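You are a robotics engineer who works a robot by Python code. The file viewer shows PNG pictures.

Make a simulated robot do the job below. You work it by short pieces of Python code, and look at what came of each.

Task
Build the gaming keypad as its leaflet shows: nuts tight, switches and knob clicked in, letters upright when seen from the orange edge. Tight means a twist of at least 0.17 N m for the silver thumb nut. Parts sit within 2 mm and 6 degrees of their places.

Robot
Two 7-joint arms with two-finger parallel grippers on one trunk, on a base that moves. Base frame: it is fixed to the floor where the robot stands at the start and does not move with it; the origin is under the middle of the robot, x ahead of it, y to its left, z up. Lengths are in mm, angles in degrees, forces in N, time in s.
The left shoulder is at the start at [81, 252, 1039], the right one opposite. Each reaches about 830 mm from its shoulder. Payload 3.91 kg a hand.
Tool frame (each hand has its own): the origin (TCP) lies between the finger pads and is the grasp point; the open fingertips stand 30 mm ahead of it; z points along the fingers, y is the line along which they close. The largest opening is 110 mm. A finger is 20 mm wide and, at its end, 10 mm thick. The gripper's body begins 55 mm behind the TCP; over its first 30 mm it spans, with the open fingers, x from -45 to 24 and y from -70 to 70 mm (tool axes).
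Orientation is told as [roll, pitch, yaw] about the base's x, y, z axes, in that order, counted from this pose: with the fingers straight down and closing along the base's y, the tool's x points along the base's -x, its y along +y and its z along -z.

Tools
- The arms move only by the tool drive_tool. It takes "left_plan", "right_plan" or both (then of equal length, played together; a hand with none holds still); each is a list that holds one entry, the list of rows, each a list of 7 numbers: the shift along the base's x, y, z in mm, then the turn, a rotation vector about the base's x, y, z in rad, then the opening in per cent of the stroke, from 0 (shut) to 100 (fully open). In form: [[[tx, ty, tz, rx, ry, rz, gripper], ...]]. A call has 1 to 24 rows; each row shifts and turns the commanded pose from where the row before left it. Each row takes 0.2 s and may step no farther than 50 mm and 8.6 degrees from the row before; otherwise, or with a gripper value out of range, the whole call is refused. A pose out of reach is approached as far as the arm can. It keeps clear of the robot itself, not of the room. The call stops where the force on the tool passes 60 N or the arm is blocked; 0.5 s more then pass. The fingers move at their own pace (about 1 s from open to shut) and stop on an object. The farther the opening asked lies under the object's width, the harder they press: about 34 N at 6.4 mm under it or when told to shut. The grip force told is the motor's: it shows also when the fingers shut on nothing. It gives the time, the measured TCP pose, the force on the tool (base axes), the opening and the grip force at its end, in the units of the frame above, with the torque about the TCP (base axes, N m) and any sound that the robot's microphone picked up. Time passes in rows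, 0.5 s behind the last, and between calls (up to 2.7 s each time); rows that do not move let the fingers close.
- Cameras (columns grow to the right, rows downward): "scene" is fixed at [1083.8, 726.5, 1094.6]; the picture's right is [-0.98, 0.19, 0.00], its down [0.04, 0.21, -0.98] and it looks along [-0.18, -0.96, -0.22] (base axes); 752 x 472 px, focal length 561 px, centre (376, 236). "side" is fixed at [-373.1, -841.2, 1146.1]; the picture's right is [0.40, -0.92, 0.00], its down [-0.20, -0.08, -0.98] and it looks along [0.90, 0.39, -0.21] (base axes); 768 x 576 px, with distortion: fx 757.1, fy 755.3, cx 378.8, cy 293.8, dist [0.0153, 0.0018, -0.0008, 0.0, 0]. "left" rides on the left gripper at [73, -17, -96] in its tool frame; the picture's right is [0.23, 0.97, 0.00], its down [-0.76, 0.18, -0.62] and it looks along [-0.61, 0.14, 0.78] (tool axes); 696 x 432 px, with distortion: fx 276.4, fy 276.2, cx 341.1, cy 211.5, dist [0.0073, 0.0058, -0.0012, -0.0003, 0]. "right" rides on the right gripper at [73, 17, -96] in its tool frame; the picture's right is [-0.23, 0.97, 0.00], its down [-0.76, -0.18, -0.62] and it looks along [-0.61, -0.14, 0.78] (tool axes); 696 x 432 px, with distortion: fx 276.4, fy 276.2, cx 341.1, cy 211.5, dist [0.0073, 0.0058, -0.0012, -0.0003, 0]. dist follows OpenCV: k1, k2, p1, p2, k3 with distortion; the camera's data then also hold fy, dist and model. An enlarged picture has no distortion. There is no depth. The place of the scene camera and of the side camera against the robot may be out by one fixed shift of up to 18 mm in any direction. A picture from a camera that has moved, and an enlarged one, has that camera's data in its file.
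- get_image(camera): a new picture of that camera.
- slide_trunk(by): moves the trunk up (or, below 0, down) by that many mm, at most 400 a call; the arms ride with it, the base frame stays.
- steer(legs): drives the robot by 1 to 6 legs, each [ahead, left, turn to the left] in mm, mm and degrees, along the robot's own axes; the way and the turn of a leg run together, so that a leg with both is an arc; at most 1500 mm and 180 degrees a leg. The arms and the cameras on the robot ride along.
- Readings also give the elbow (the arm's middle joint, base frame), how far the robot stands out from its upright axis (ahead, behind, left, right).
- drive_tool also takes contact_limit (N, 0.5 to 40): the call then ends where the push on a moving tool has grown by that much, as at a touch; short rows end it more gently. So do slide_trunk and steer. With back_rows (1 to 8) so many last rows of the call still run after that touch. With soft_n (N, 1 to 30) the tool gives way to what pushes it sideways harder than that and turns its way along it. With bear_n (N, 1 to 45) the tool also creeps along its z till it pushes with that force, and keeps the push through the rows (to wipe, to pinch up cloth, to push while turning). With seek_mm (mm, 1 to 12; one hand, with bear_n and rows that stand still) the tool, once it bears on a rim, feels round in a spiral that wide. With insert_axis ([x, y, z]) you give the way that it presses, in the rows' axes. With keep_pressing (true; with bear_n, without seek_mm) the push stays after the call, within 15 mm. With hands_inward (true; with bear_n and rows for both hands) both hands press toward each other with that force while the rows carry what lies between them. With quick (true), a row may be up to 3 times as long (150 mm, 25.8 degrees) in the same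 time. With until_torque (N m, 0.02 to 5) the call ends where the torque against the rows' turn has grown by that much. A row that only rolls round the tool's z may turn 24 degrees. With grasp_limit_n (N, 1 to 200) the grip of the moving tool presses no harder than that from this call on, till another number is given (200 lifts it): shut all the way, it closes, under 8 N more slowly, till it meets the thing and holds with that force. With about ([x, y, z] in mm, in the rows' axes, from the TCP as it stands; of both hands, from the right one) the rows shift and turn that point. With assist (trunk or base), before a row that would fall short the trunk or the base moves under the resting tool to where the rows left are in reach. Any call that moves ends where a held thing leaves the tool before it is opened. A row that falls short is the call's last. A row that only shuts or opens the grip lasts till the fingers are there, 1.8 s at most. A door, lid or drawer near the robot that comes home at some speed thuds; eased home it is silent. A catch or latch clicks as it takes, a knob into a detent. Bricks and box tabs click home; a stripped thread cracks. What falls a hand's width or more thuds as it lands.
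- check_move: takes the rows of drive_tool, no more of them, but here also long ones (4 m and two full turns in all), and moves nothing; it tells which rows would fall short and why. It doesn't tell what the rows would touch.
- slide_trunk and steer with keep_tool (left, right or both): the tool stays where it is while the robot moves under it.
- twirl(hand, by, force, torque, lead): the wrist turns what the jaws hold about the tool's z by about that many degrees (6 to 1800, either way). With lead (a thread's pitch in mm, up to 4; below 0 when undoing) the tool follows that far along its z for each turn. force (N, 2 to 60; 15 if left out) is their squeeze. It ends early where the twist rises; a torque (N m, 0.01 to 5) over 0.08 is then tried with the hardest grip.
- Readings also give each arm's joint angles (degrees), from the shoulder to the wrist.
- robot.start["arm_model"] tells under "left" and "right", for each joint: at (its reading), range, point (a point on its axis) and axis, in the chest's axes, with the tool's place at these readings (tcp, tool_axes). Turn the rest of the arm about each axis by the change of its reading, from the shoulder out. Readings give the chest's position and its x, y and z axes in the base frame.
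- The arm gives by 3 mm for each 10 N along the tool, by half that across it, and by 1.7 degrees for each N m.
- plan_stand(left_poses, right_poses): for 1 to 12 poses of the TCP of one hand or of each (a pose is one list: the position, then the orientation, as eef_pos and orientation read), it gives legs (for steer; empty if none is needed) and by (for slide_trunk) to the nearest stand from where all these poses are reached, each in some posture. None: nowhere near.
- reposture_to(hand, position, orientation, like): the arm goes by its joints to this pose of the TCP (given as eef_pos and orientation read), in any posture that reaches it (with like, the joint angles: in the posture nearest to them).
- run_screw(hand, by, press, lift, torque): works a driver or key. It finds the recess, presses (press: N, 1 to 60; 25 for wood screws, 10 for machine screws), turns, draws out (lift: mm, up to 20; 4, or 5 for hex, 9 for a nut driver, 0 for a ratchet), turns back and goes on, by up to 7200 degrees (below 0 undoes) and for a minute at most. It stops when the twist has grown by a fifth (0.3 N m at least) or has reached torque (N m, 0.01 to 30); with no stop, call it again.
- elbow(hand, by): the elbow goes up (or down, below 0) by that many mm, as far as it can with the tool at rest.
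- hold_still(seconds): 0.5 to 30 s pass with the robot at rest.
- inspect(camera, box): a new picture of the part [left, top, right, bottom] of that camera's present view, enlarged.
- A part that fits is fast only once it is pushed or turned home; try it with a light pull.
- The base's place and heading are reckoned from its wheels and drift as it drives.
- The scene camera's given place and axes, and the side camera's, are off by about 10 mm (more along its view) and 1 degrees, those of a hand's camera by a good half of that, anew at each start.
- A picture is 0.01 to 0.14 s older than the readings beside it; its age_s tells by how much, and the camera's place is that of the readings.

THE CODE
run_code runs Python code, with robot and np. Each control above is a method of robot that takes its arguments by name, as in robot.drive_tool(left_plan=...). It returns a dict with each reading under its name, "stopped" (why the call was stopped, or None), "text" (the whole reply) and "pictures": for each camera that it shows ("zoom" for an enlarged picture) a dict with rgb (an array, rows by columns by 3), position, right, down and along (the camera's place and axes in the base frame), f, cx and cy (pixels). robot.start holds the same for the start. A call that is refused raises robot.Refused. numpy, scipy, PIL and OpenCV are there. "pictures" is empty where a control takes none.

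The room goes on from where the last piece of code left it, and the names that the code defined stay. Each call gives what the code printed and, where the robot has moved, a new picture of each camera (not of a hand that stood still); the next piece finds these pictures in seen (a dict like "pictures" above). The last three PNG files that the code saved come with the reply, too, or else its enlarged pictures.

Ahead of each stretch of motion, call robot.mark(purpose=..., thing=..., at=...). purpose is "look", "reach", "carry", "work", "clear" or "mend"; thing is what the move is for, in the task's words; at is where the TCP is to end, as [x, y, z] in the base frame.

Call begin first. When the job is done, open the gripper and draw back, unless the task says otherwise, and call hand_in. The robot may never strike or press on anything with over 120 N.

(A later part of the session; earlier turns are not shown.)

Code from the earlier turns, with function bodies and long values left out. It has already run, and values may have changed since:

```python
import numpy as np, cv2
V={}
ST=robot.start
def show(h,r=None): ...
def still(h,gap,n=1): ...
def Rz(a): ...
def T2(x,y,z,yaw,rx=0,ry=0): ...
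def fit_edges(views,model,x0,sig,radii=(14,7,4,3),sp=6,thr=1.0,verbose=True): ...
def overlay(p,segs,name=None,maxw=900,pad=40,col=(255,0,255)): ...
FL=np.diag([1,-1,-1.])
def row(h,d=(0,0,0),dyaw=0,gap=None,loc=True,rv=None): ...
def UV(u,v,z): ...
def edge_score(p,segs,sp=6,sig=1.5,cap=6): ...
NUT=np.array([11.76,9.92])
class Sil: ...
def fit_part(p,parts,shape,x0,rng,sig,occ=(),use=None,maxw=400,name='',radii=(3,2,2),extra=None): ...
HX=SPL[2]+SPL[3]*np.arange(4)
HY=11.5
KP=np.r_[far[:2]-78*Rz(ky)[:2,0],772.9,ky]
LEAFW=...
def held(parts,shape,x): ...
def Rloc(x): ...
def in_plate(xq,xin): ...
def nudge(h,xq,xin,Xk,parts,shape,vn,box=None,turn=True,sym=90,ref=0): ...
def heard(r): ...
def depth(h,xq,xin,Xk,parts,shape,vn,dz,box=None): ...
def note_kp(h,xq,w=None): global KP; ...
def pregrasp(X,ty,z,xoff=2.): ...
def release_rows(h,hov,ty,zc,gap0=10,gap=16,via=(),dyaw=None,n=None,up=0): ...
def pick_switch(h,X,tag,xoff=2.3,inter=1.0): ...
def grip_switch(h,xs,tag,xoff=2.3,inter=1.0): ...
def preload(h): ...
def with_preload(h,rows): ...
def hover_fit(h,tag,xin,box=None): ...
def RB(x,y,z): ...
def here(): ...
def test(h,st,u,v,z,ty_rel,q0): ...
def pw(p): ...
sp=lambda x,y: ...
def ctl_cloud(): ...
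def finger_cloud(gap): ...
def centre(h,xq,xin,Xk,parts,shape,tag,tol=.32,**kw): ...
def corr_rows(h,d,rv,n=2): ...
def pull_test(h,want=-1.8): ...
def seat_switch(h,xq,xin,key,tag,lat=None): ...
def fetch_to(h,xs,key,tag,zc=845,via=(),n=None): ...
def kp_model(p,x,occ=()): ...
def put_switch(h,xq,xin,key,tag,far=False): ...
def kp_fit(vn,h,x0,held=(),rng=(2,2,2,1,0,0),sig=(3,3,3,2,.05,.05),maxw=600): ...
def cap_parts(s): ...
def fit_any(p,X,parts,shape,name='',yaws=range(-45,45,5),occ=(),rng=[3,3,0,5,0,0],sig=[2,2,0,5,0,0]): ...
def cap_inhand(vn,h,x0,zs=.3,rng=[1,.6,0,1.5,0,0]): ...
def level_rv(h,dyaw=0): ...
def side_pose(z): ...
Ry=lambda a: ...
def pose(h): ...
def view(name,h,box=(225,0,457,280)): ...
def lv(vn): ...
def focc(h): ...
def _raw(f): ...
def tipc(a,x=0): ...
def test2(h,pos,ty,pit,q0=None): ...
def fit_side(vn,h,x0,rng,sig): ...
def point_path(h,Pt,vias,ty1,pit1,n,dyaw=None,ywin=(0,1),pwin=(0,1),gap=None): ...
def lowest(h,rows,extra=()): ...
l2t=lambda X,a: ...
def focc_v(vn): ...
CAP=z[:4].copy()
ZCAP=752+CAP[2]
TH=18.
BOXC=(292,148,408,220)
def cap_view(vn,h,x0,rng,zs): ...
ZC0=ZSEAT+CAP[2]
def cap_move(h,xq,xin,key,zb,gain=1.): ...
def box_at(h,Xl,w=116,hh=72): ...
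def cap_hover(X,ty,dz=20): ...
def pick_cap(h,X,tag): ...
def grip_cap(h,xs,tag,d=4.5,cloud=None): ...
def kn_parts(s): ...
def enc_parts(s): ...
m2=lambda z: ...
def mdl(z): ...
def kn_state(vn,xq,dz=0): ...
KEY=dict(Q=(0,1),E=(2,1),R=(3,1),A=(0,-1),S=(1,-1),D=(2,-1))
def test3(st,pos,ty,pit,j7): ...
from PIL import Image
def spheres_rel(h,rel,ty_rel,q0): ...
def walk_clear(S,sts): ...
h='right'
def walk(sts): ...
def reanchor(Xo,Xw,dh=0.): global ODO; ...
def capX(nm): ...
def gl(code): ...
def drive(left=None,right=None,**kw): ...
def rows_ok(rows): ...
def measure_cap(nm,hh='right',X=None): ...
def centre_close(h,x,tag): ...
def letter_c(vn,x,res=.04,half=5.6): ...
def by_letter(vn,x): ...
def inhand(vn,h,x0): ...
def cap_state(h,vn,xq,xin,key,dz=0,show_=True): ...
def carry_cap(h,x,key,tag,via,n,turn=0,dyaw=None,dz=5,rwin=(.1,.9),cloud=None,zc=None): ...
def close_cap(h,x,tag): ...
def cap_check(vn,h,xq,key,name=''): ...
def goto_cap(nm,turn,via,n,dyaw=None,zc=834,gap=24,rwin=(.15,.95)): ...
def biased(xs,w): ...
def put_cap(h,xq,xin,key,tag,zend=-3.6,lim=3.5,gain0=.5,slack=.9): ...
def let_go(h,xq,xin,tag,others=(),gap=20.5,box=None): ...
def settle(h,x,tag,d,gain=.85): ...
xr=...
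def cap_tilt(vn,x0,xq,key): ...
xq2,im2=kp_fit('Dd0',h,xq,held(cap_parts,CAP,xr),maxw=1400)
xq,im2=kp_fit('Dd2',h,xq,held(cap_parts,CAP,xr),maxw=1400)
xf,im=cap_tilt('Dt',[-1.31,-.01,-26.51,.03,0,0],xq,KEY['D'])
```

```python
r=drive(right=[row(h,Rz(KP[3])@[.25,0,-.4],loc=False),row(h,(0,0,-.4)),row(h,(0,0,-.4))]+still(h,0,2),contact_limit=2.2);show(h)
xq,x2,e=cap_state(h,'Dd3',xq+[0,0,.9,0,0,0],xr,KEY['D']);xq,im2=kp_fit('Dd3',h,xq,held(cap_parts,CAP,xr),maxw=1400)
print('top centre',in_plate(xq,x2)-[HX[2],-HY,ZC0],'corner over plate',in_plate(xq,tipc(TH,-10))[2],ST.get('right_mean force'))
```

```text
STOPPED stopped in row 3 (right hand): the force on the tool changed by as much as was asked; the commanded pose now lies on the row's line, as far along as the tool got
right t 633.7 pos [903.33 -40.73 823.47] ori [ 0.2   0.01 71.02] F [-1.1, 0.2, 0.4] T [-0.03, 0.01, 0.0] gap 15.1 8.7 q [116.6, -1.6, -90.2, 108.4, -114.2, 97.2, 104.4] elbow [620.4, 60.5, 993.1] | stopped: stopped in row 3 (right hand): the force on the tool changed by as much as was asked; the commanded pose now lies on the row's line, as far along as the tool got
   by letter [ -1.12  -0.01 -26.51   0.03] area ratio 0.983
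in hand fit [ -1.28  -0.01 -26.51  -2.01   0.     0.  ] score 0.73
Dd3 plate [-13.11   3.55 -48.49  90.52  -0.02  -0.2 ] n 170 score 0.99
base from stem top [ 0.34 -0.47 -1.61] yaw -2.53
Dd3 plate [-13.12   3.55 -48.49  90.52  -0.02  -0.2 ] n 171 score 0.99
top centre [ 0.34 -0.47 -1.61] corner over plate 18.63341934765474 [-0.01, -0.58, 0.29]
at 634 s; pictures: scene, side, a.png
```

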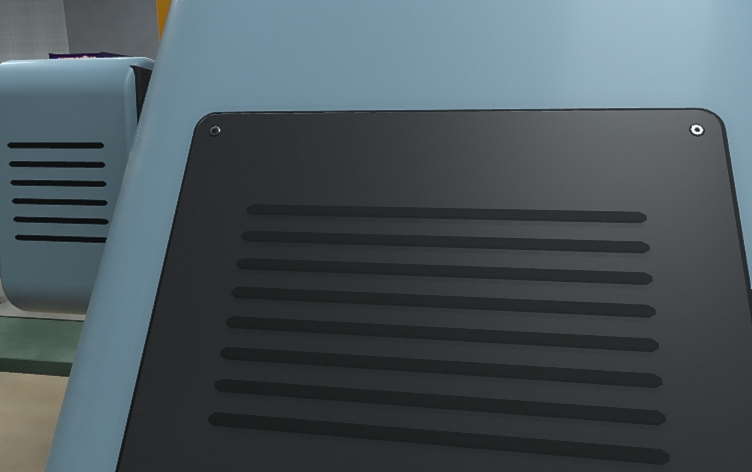

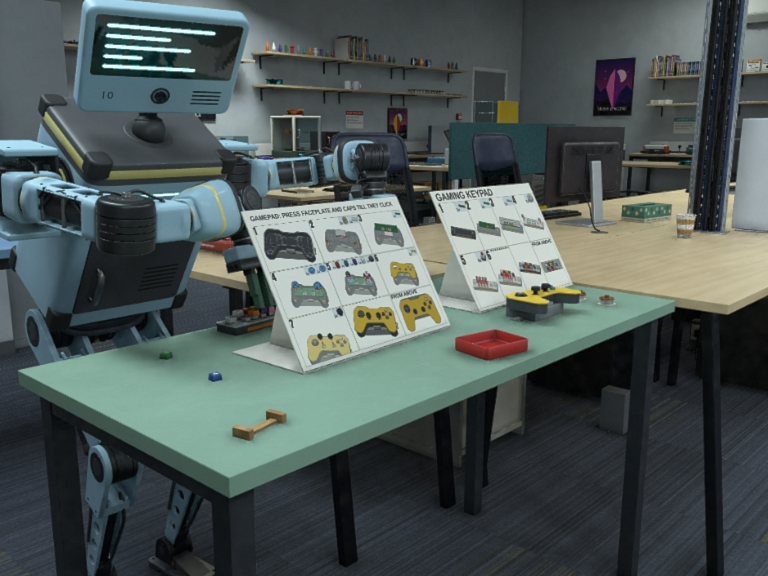

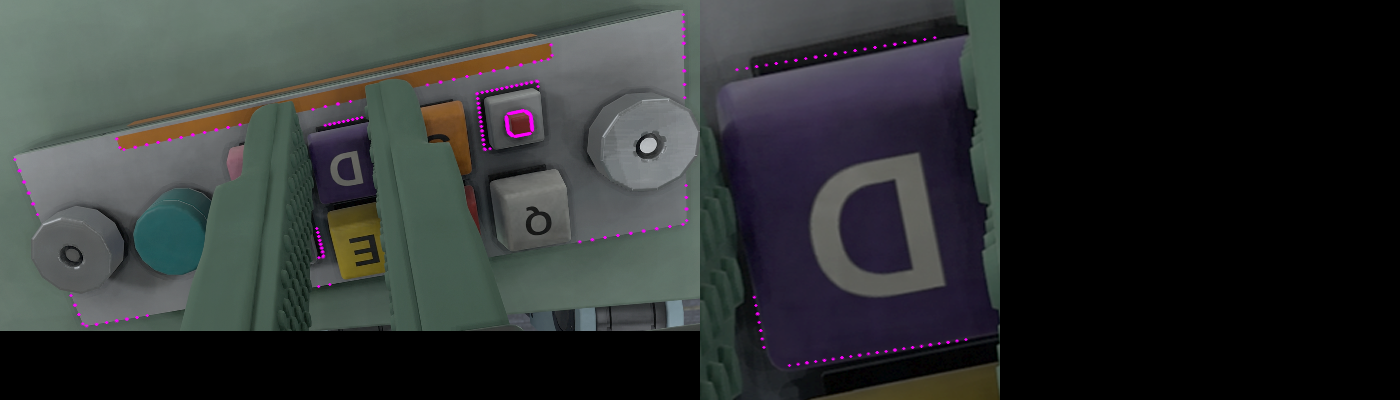

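```python
xq=let_go(h,xq,xr,'D',[('E',(2,1)),('Q',(0,1))],gap=19.);show(h)
view('Dt',h,BOXC);Image.fromarray(V['Dt']['rgb']).save('a.png')
```

```text
[]
Dr plate [-13.08   3.53 -48.47  90.51  -0.03  -0.21] n 180 score 0.99
D fit [ -1.39  -0.25 -29.23  90.84   0.     0.  ] score 0.91
D top on stem 19.00 (score 0.89); free fit off seat [ 0.11 -0.16  1.06] yaw 0.3
E fit [-24.2   -0.39 -29.33  91.33   0.     0.  ] score 0.99
E top on stem 18.75 (score 0.97); free fit off seat [ 0.18 -0.35  0.96] yaw 0.8
Q fit [-23.58 -44.05 -28.68  90.75   0.     0.  ] score 0.97
Q top on stem 18.50 (score 0.95); free fit off seat [ 0.45 -0.58  1.77] yaw 0.2
right t 634.5 pos [903.34 -40.72 823.48] ori [ 0.19  0.01 71.02] F [0.1, 0.2, 0.6] T [0.01, 0.02, -0.02] gap 19.0 0.1 q [116.5, -1.6, -90.2, 108.4, -114.3, 97.2, 104.4] elbow [620.0, 61.2, 992.4] | stopped: None
at 635 s; pictures: scene, right, side, b.png, a.png
```

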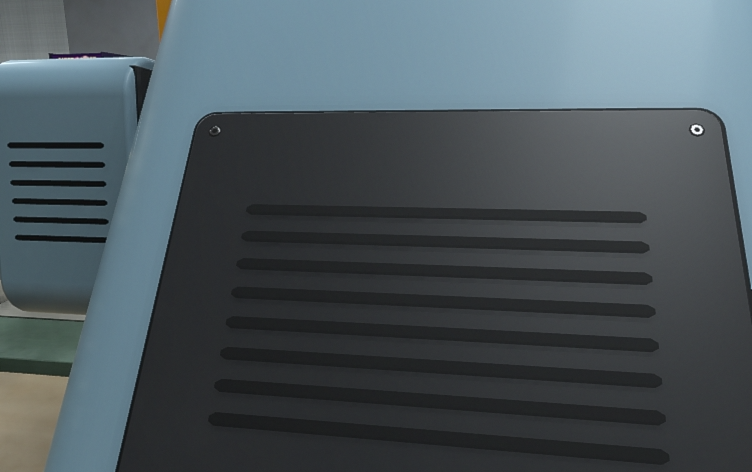

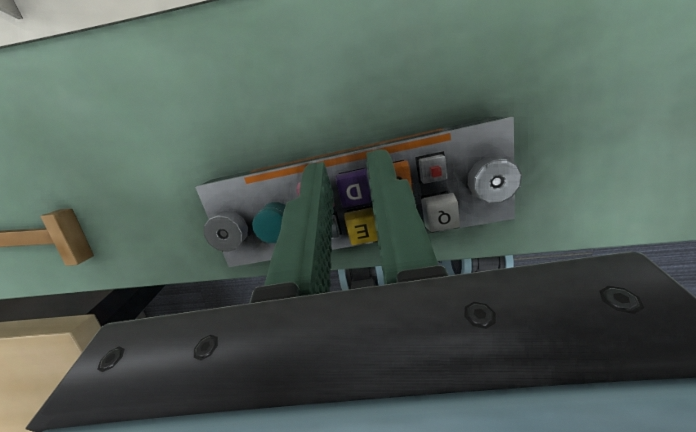

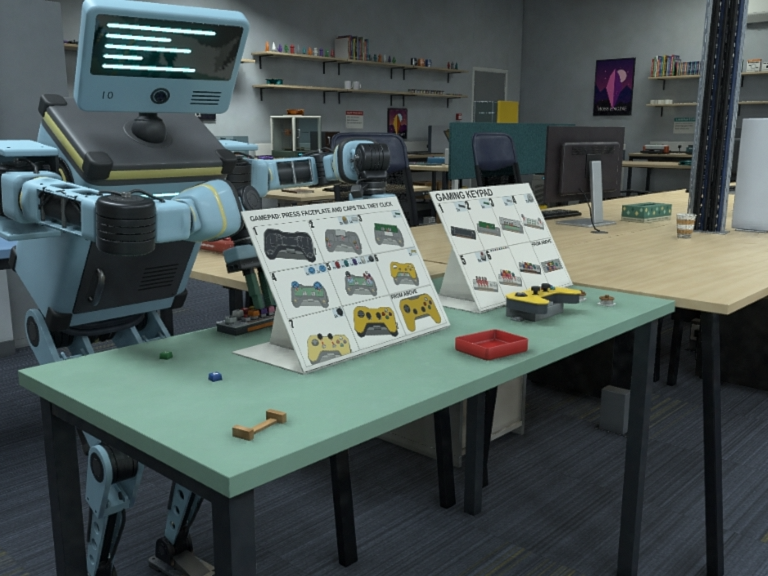

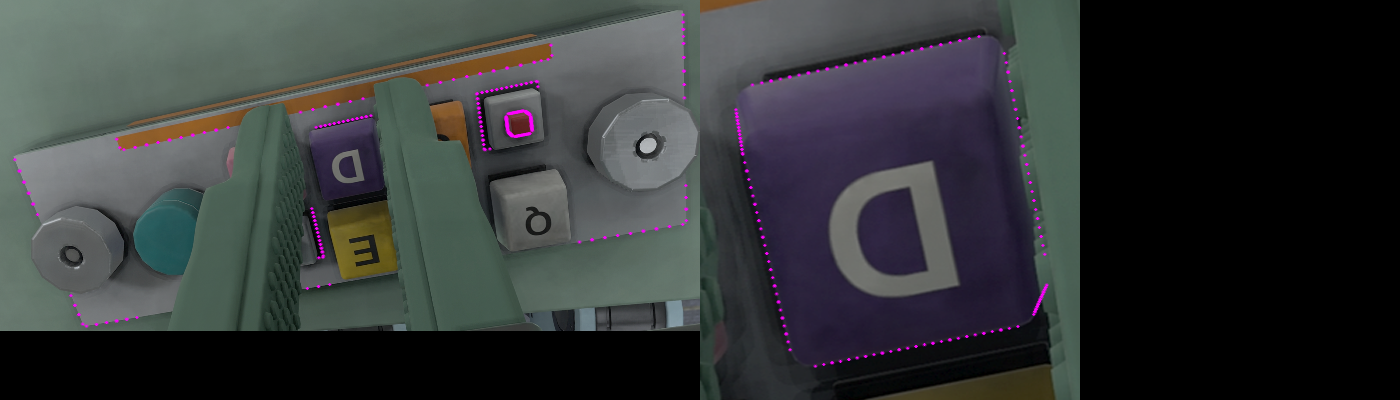

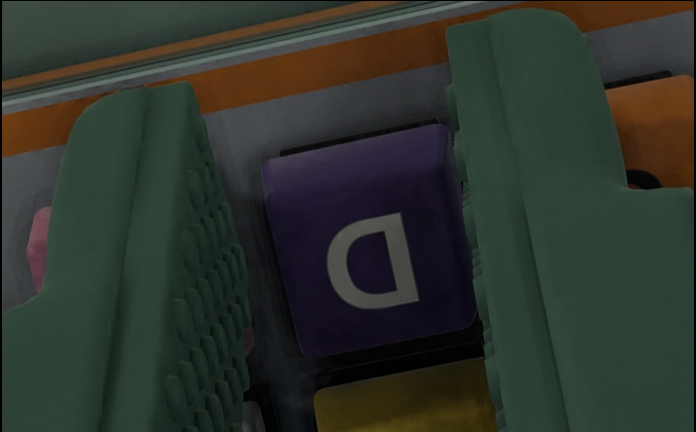

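```python
print(NUT)
xs=goto_cap('A',90,[UV(310,85,838),UV(205,190,830),UV(198,270,822)],15,rwin=(.2,.95))
```

```text
[11.76  9.92]
turn -12 low [52.2, 52.9, 53.5, 54.3, 55.0, 55.7, 54.5, 52.8] [-11.4   3.8  10.8]
room (np.float64(34.7), 14)
clearance {'left': (84, 0, 25), 'right': (35, 14, 10), 'between': (216, 0)} q end {'left': [119.0, 100.0, -75.0, 125.0, -83.0, 98.0, -60.0], 'right': [117.0, 36.0, -87.0, 95.0, -113.0, 82.0, 69.0]}
every row is in reach
max row 32.2 1.06 n 18
right t 638.2 pos [ 571.48 -133.43  809.41] ori [-0.32 -0.25 59.39] F [0.6, 0.4, -0.2] T [-0.04, 0.0, 0.0] gap 24.5 0.0 q [115.3, 35.8, -85.9, 95.0, -113.2, 82.4, 67.8] elbow [444.4, 180.3, 996.2] | stopped: None
A fit [  0.23  -0.45 -46.94  -0.44   0.     0.  ] score 0.94
letter yaw in hand 90.0
letter (array([ 0.25, -0.08]), np.float64(29.8768))
at 638 s; pictures: scene, right, side, b.png
```

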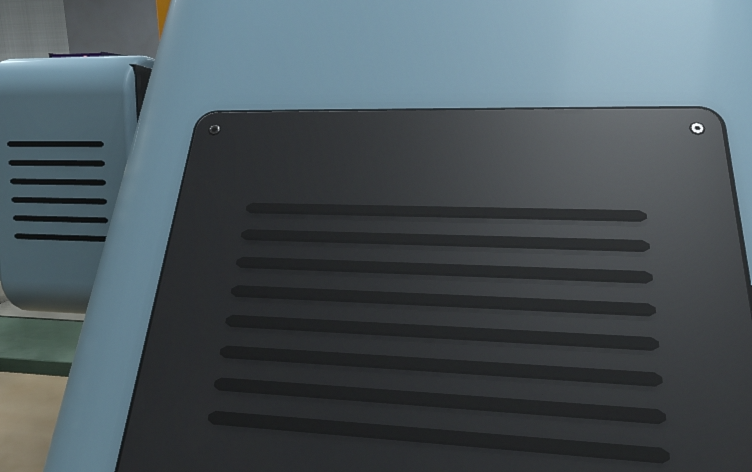

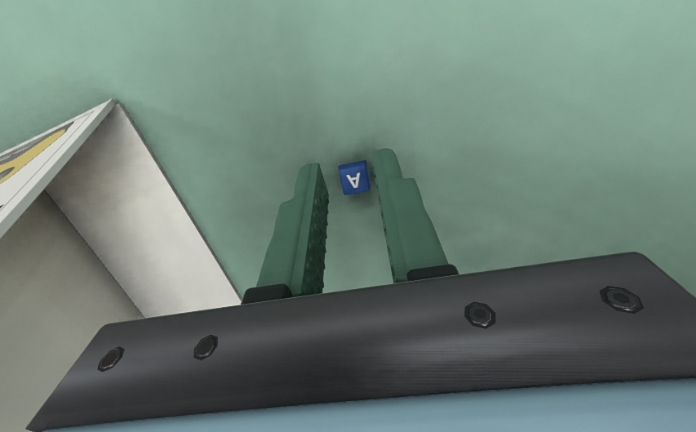

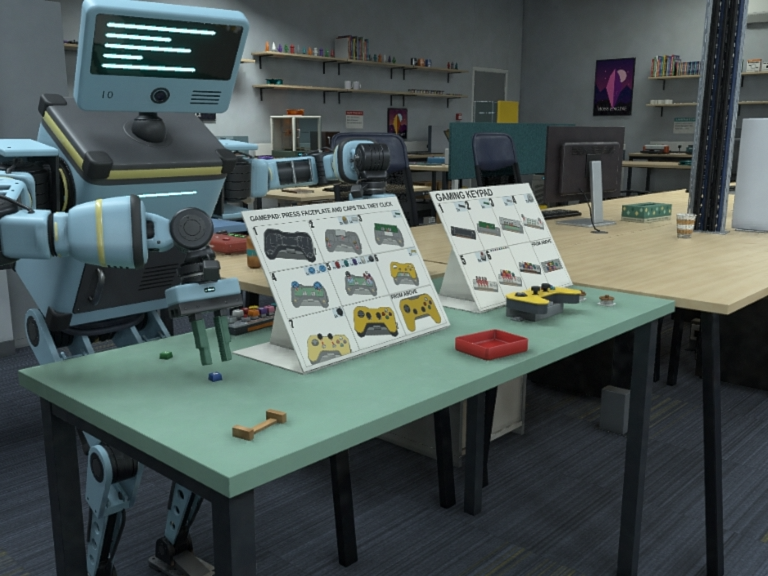

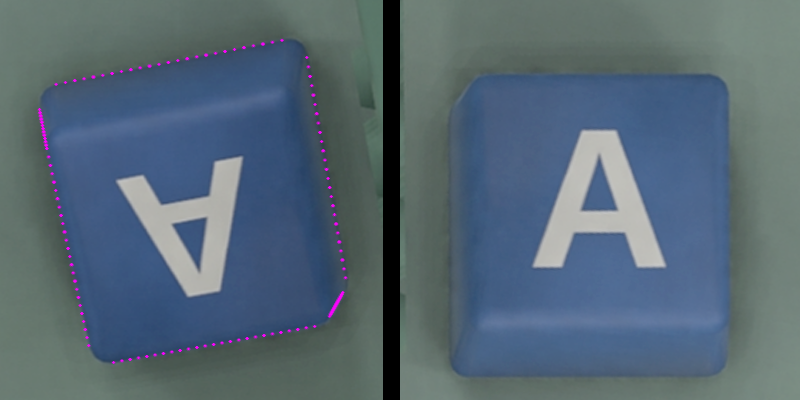

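```python
x=grip_cap(h,xs,'A',d=3.0,cloud=LEAFW);print('z by arm',ZCAP-pose(h)[0][2])
e=tipc(TH,-10)-x[:3]
if not(2.9<-e[2]<3.6 and np.abs(e[:2]).max()<.8): x=settle(h,x,'A',3.1,.7);e=tipc(TH,-10)-x[:3]
if 2.7<-e[2]<3.7 and np.abs(e[:2]).max()<.9: xr,ok=close_cap(h,x,'A')
```

```text
room (np.float64(35.7), 0)
Ao fit [ -1.67  -0.34 -27.08   0.18   0.     0.  ] score 0.96
   corner from top centre [ 0.86  0.34 -2.78]
z by arm -26.561686394242088
Ao fit [ -1.37  -1.28 -26.97   0.2    0.     0.  ] score 0.96
   corner from top centre [ 0.56  1.28 -2.89]
z by arm -26.45730656307046
at 640 s; pictures: scene, right, side, a.png
```

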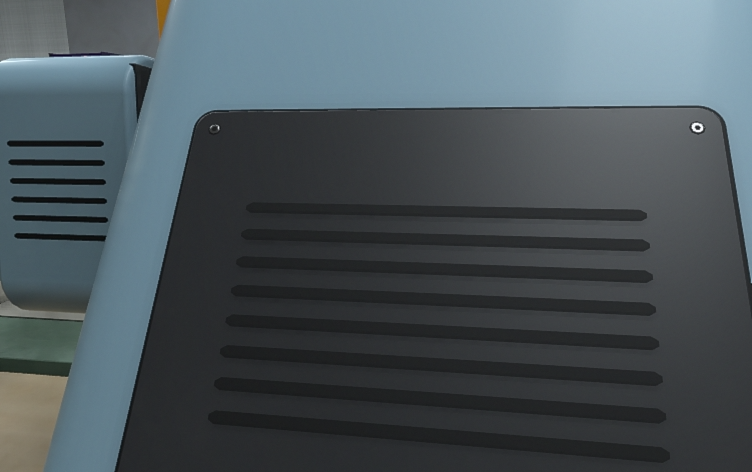

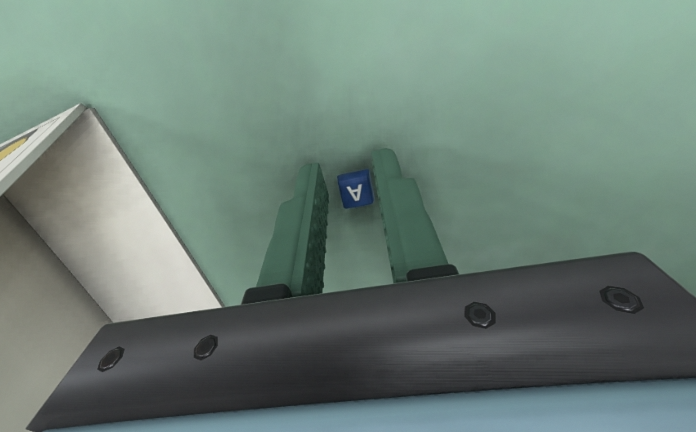

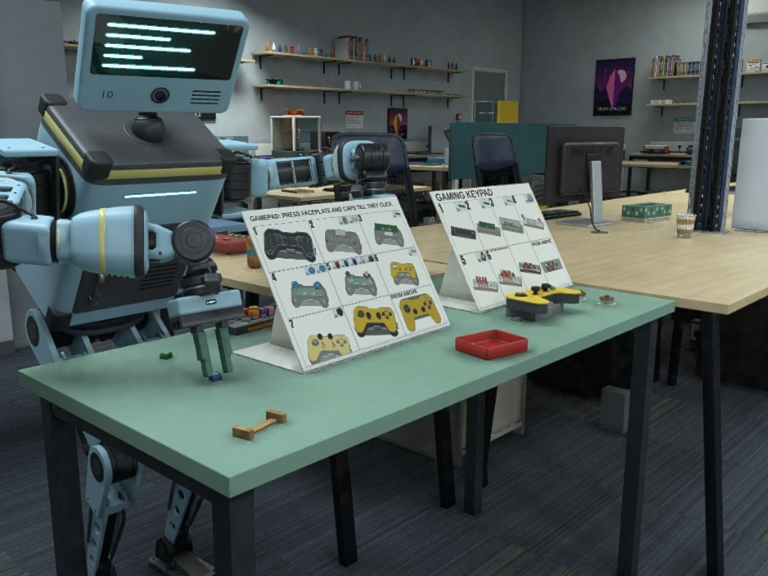

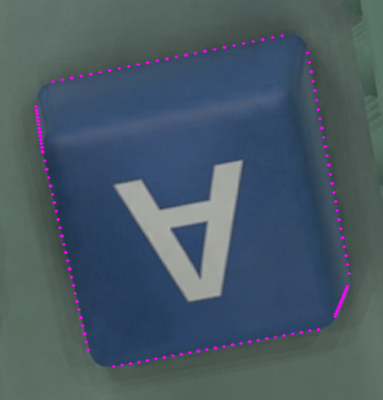

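```python
x=settle(h,x,'A',3.2,.7);e=tipc(TH,-10)-x[:3]
if 2.7<-e[2]<3.8 and abs(e[0])<.9 and abs(e[1])<1.2: xr,ok=close_cap(h,x,'A')
```

```text
Ao fit [  0.58  -0.67 -25.99   0.13   0.     0.  ] score 0.96
   corner from top centre [-1.39  0.67 -3.87]
z by arm -26.29457542093712
at 641 s; pictures: scene, side, 1899_zoom.png
```

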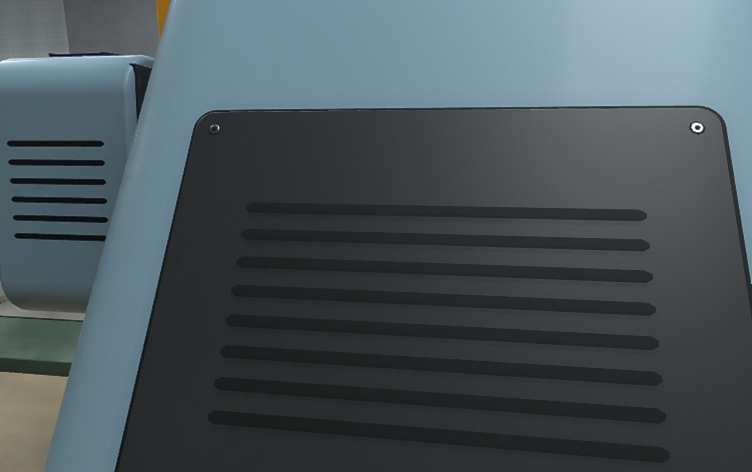

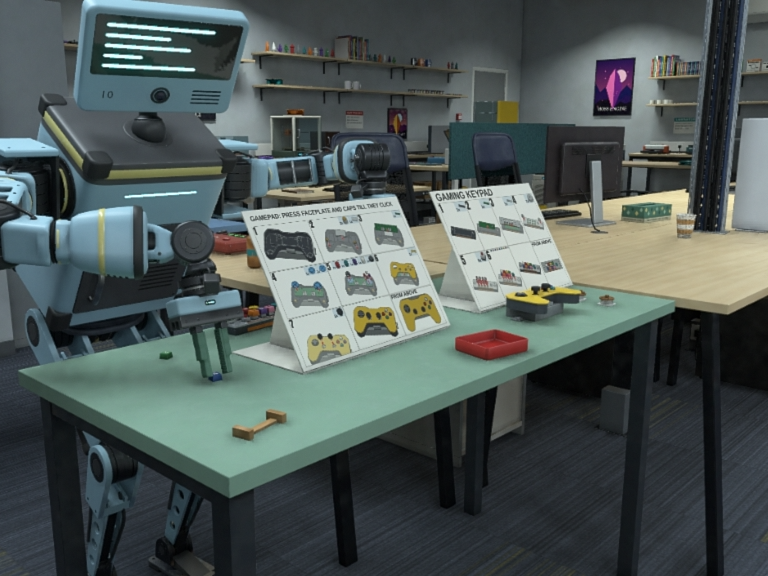

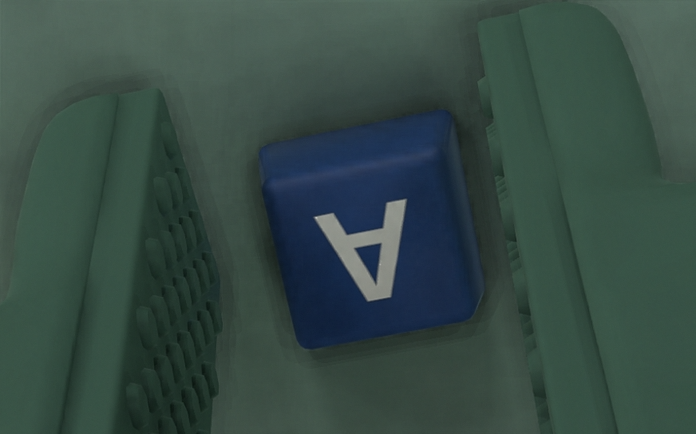

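```python
x,im=fit_part(lv('Ao'),cap_parts,CAP,np.r_[x[:2],-26.45,x[3],0,0],None,[2,1,.15,3,0,0],occ=focc(h),name='A',radii=(4,3,2))
xr,ok=close_cap(h,x,'A')
```

```text
A fit [  0.53  -0.65 -26.18   0.16   0.     0.  ] score 0.96
right t 643.1 pos [ 570.48 -134.34  793.03] ori [-0.32 -0.13 58.89] F [0.0, -0.8, 0.6] T [-0.02, 0.03, 0.01] gap 15.4 8.5 q [114.5, 35.6, -87.8, 94.3, -114.2, 80.2, 68.8] elbow [439.5, 183.8, 994.4] | stopped: None
   by letter [  0.49   0.07 -26.18   0.16] area ratio 0.959
in hand fit [  0.53   0.07 -26.18   0.12   0.     0.  ] score 0.97
held True [0.3, 0.13, 0.34] corner [-1.3  -0.07 -3.68]
at 643 s; pictures: scene, right, side, c.png
```

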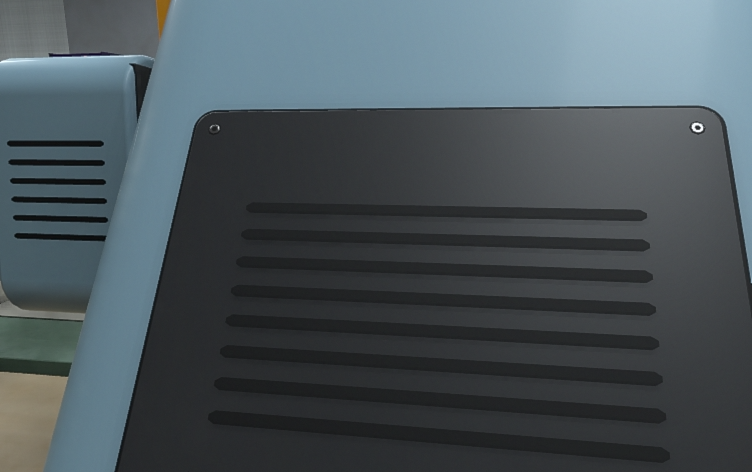

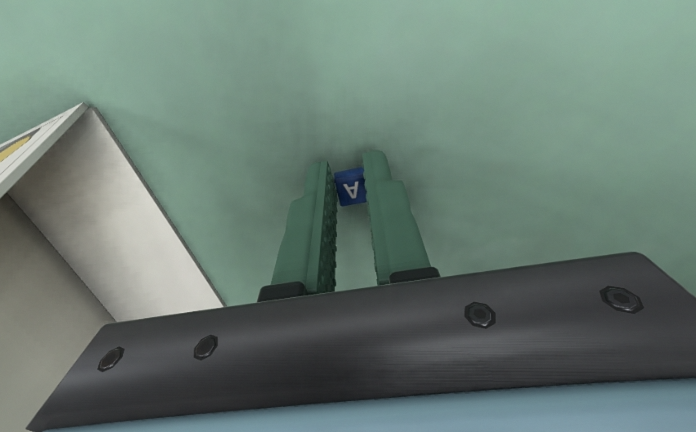

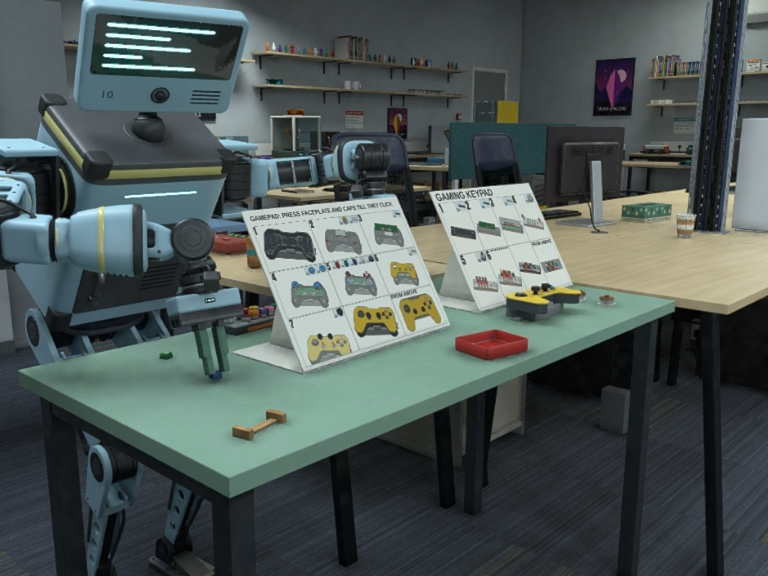

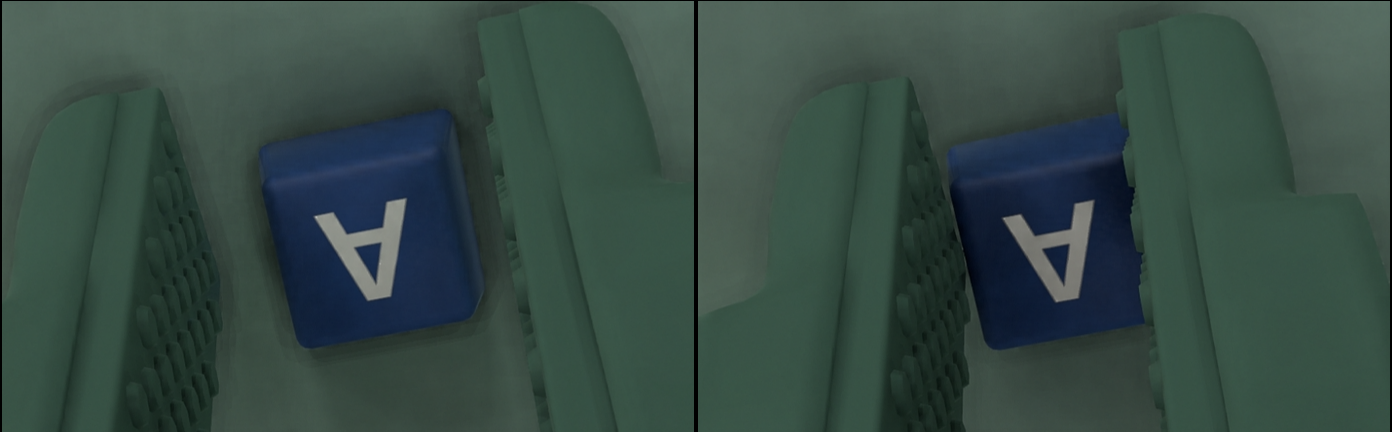

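```python
BOXN=BOXQ=(130,110,478,285)
p0=pose(h)[0]
xq,xr=carry_cap(h,xr,KEY['A'],'A',[p0+[0,0,22],UV(200,185,822),UV(310,82,840)],17,turn=90,dz=7.5,zc=848,rwin=(.15,.8))
print([ (nm,cap_check('Ah',h,xq,KEY[nm],nm)[0]) for nm in 'D'] if xq is not None else None)
```

```text
room (np.float64(35.5), 0) turn 13
clearance {'left': (86, 0, 10), 'right': (35, 0, 10), 'between': (241, 16)} q end {'left': [119.0, 100.0, -75.0, 125.0, -84.0, 97.0, -60.0], 'right': [117.0, 6.0, -89.0, 116.0, -113.0, 98.0, 104.0]}
max row 27.1 1.14 n 20
right t 647.2 pos [863.41 -22.72 831.35] ori [ 0.18  0.06 71.41] F [-0.6, 0.3, 0.1] T [0.04, 0.02, 0.02] gap 15.4 8.3 q [117.1, 5.9, -88.6, 116.7, -113.2, 98.5, 104.3] elbow [576.7, 72.8, 997.1] | stopped: None
   by letter [  0.5    0.1  -26.18   0.12] area ratio 0.959
in hand fit [  0.55   0.1  -26.18   0.17   0.     0.  ] score 0.99
Ah plate [ -9.27  47.8  -58.41  90.14   0.03  -0.12] n 176 score 1.00
off stem [0.2  1.87 8.73] yaw 0.0300779642371225
D fit [  2.36  43.64 -39.09  90.39   0.     0.  ] score 0.99
D top on stem 18.75 (score 0.98); free fit off seat [-0.22 -0.11  1.14] yaw 0.2
[('D', np.float64(18.75))]
at 647 s; pictures: scene, right, side, b.png
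```

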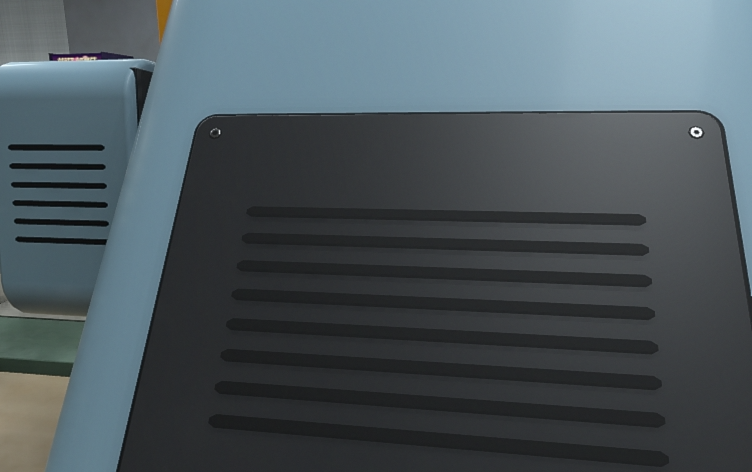

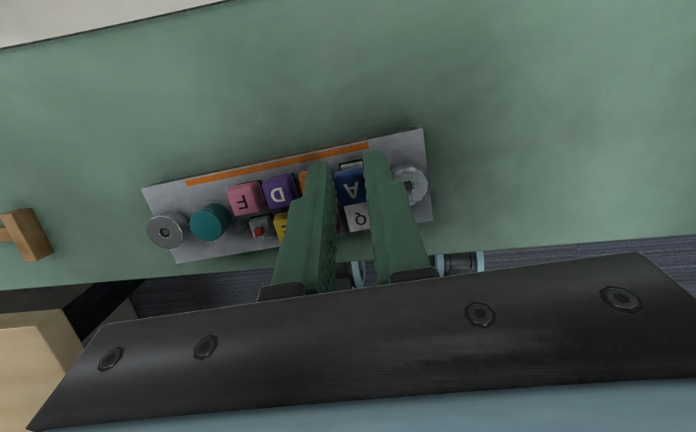

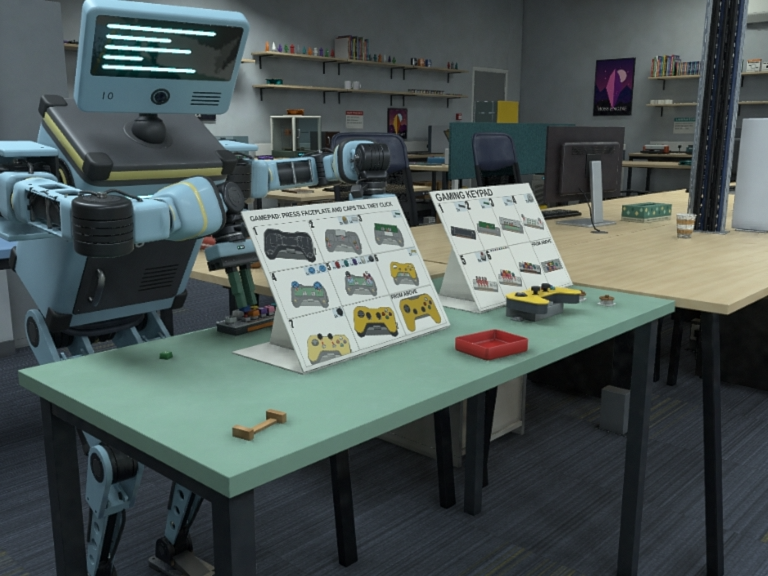

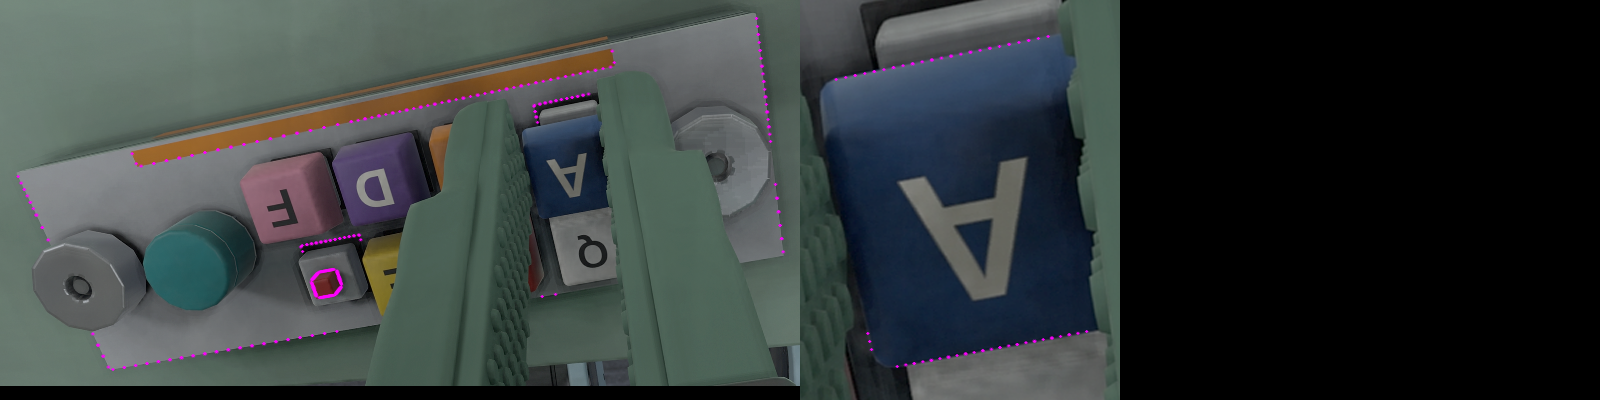

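```python
def step_down(h,xq,xin,key,tag,zb,gain,n=2,lim=None):
    e=in_plate(xq,xin)-[HX[key[0]],key[1]*HY,ZC0];lat=-e[:2]*gain*(np.abs(e[:2])>.2);D=Rz(KP[3])@np.r_[lat,zb-e[2]]
    yw=-((xin[3]-xq[3]+45)%90-45);yw=yw if abs(yw)>1 else 0
    rows=[row(h,D/n,dyaw=yw/n,loc=False)]*n+still(h,0,2)
    r=drive(**{h:rows},**({'contact_limit':lim} if lim else {}));dl=D@pose(h)[1]@FL
    x0=xq.copy();x0[:3]-=dl;xq,x2,e=cap_state(h,tag,x0,xin,key)
    xq,im=kp_fit(tag,h,xq,held(cap_parts,CAP,x2),maxw=700);e=in_plate(xq,x2)-[HX[key[0]],key[1]*HY,ZC0]
    print('=> e',e,'corner over plate %.2f'%in_plate(xq,tipc(TH,-10))[2],ST[h+'_force']);return xq,x2,e
key=KEY['A'];robot.mark(purpose='carry',thing='A cap',at=list(map(float,pose(h)[0]+[0,0,-10])))
xq,x2,e=step_down(h,xq,xr,key,'An0',4.0,.45)
xq,x2,e=step_down(h,xq,xr,key,'An1',1.0,.7)
```

```text
by letter [  0.49   0.1  -26.18   0.17] area ratio 0.965
in hand fit [  0.5    0.1  -26.18  -0.08   0.     0.  ] score 1.00
An0 plate [-11.05  48.81 -52.23  90.13  -0.03  -0.08] n 166 score 0.99
base from stem top [-0.84  0.05  2.51] yaw -0.21
An0 plate [-11.05  48.82 -52.22  90.13  -0.03  -0.07] n 165 score 0.99
=> e [-0.85  0.05  2.49] corner over plate 22.41 [-0.3, 0.3, -0.4]
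   by letter [  0.5    0.1  -26.18   0.17] area ratio 0.967
in hand fit [  0.58   0.1  -26.18   0.13   0.     0.  ] score 0.97
An1 plate [-12.1   47.72 -50.4   90.14  -0.02  -0.11] n 153 score 0.99
base from stem top [ 0.25 -0.99  0.7 ] yaw -0.01
An1 plate [-12.1   47.72 -50.4   90.14  -0.02  -0.11] n 153 score 0.99
=> e [ 0.25 -0.99  0.7 ] corner over plate 20.63 [-0.1, 0.5, 0.4]
at 649 s; pictures: scene, right, side, a.png
```

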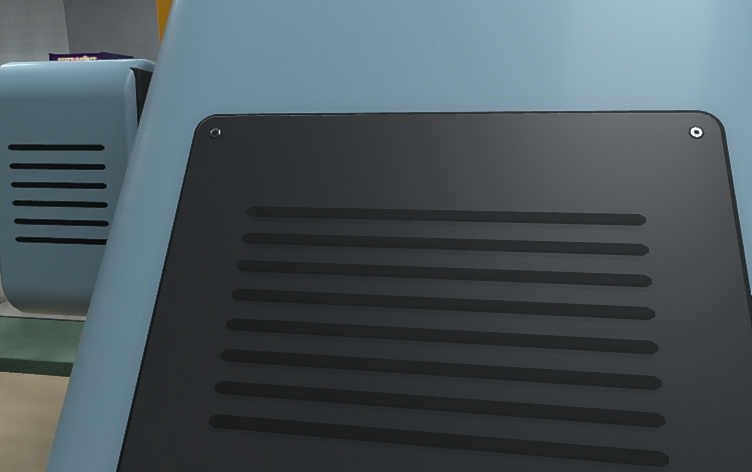

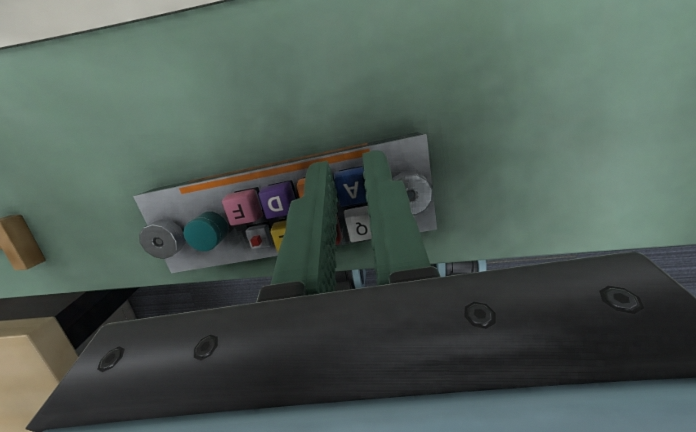

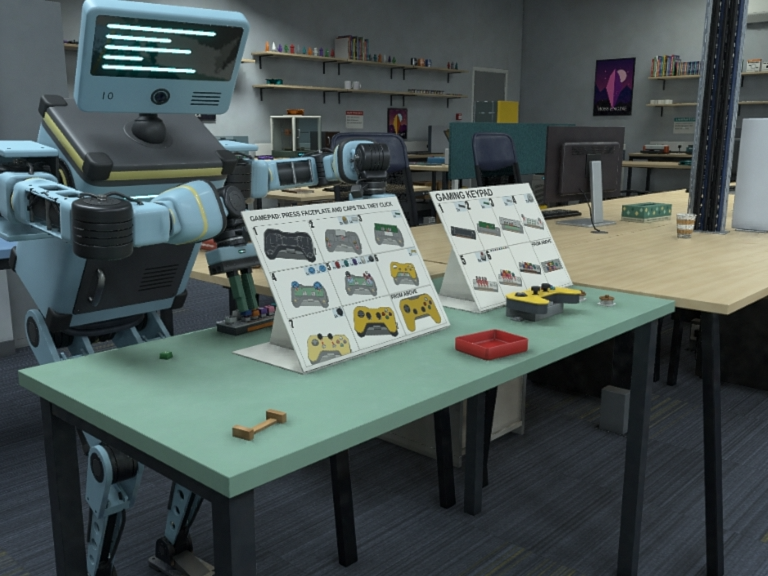

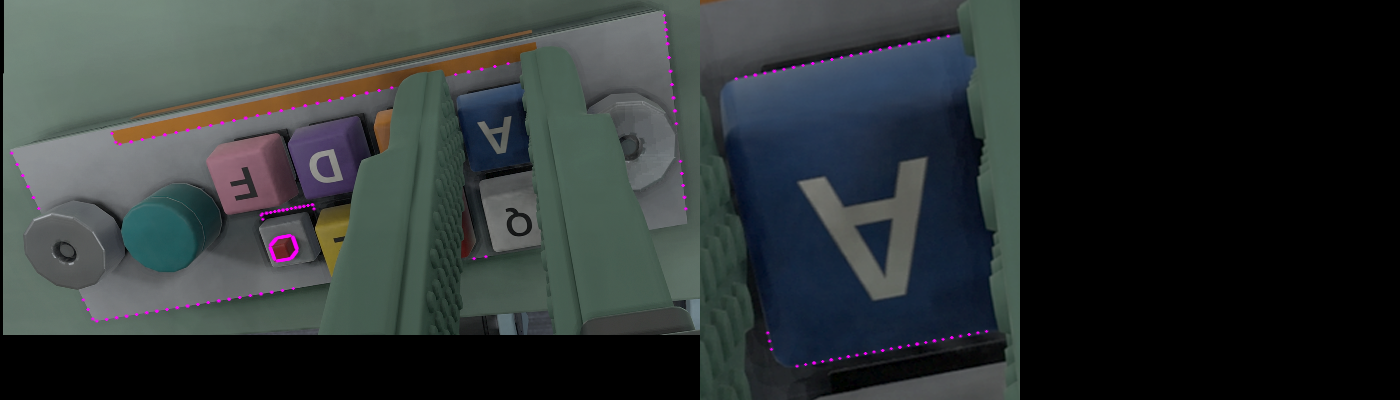

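```python
xq,x2,e=step_down(h,xq,xr,key,'An2',.4,1.05,n=1)
if np.abs(e[:2]).max()<.5: xq,x2,e=step_down(h,xq,xr,key,'Ad0',-1.25,.6,n=3,lim=2.2)
```

```text
by letter [  0.5    0.11 -26.18   0.17] area ratio 0.972
in hand fit [  0.58   0.11 -26.18   0.23   0.     0.  ] score 0.98
An2 plate [-12.04  48.67 -50.34  90.12   0.01  -0.06] n 152 score 0.98
base from stem top [-0.71 -0.93  0.61] yaw 0.10
An2 plate [-12.04  48.67 -50.35  90.12   0.01  -0.06] n 152 score 0.98
=> e [-0.71 -0.93  0.61] corner over plate 20.53 [-0.8, 0.2, -0.2]
at 650 s; pictures: scene, side, a.png
```

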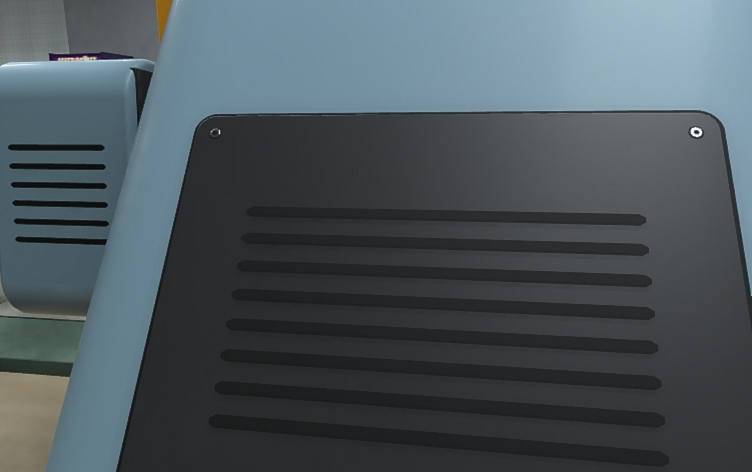

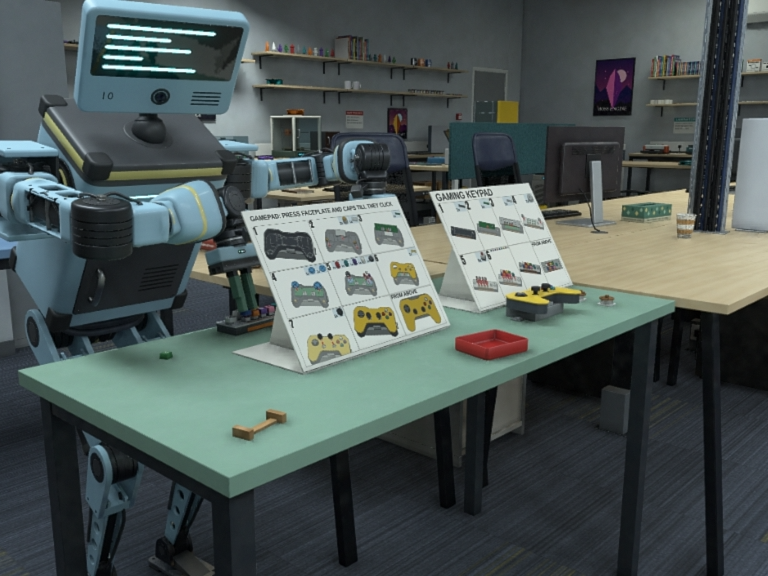

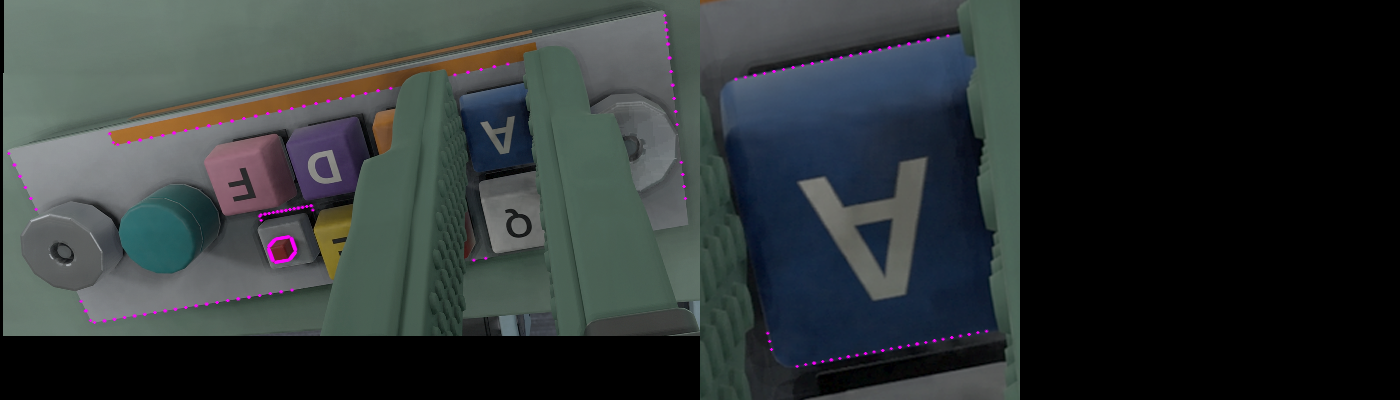

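```python
def nudge_cap(h,xq,xin,key,tag,D,n=1,lim=None):
    D=Rz(KP[3])@np.array(D,float);r=drive(**{h:[row(h,D/n,loc=False)]*n+still(h,0,2)},**({'contact_limit':lim} if lim else {}))
    x0=xq.copy();x0[:3]-=D@pose(h)[1]@FL;xq,x2,e=cap_state(h,tag,x0,xin,key)
    xq,im=kp_fit(tag,h,xq,held(cap_parts,CAP,x2),maxw=700);e=in_plate(xq,x2)-[HX[key[0]],key[1]*HY,ZC0]
    print('=> e',e,'corner over plate %.2f'%in_plate(xq,tipc(TH,-10))[2],ST[h+'_force']);return xq,x2,e
xq,x2,e=nudge_cap(h,xq,xr,key,'An3',(.3,.95,-.2))
if np.abs(e[:2]).max()<.5: xq,x2,e=nudge_cap(h,xq,xr,key,'Ad0',(0,max(0,-e[1])*.8+.1,-(e[2]+1.3)),n=3,lim=2.2)
```

```text
by letter [  0.5    0.1  -26.18   0.17] area ratio 0.963
in hand fit [  0.45   0.1  -26.18  -0.27   0.     0.  ] score 0.98
An3 plate [-11.08  47.85 -50.31  90.15   0.02  -0.1 ] n 163 score 0.99
base from stem top [0.12 0.05 0.61] yaw -0.41
An3 plate [-11.08  47.85 -50.31  90.15   0.02  -0.1 ] n 163 score 0.99
=> e [0.12 0.05 0.61] corner over plate 20.54 [-0.3, -0.1, 1.0]
   by letter [  0.5    0.11 -26.18   0.17] area ratio 0.958
in hand fit [  0.49   0.11 -26.18  -0.03   0.     0.  ] score 0.98
Ad0 plate [-10.5   48.34 -48.09  90.14   0.1    0.03] n 165 score 0.99
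base from stem top [-0.42  0.66 -1.7 ] yaw -0.17
Ad0 plate [-10.5   48.34 -48.09  90.14   0.1    0.03] n 165 score 0.99
=> e [-0.42  0.66 -1.7 ] corner over plate 18.22 [0.0, -1.7, 1.7]
at 652 s; pictures: scene, side, a.png
```

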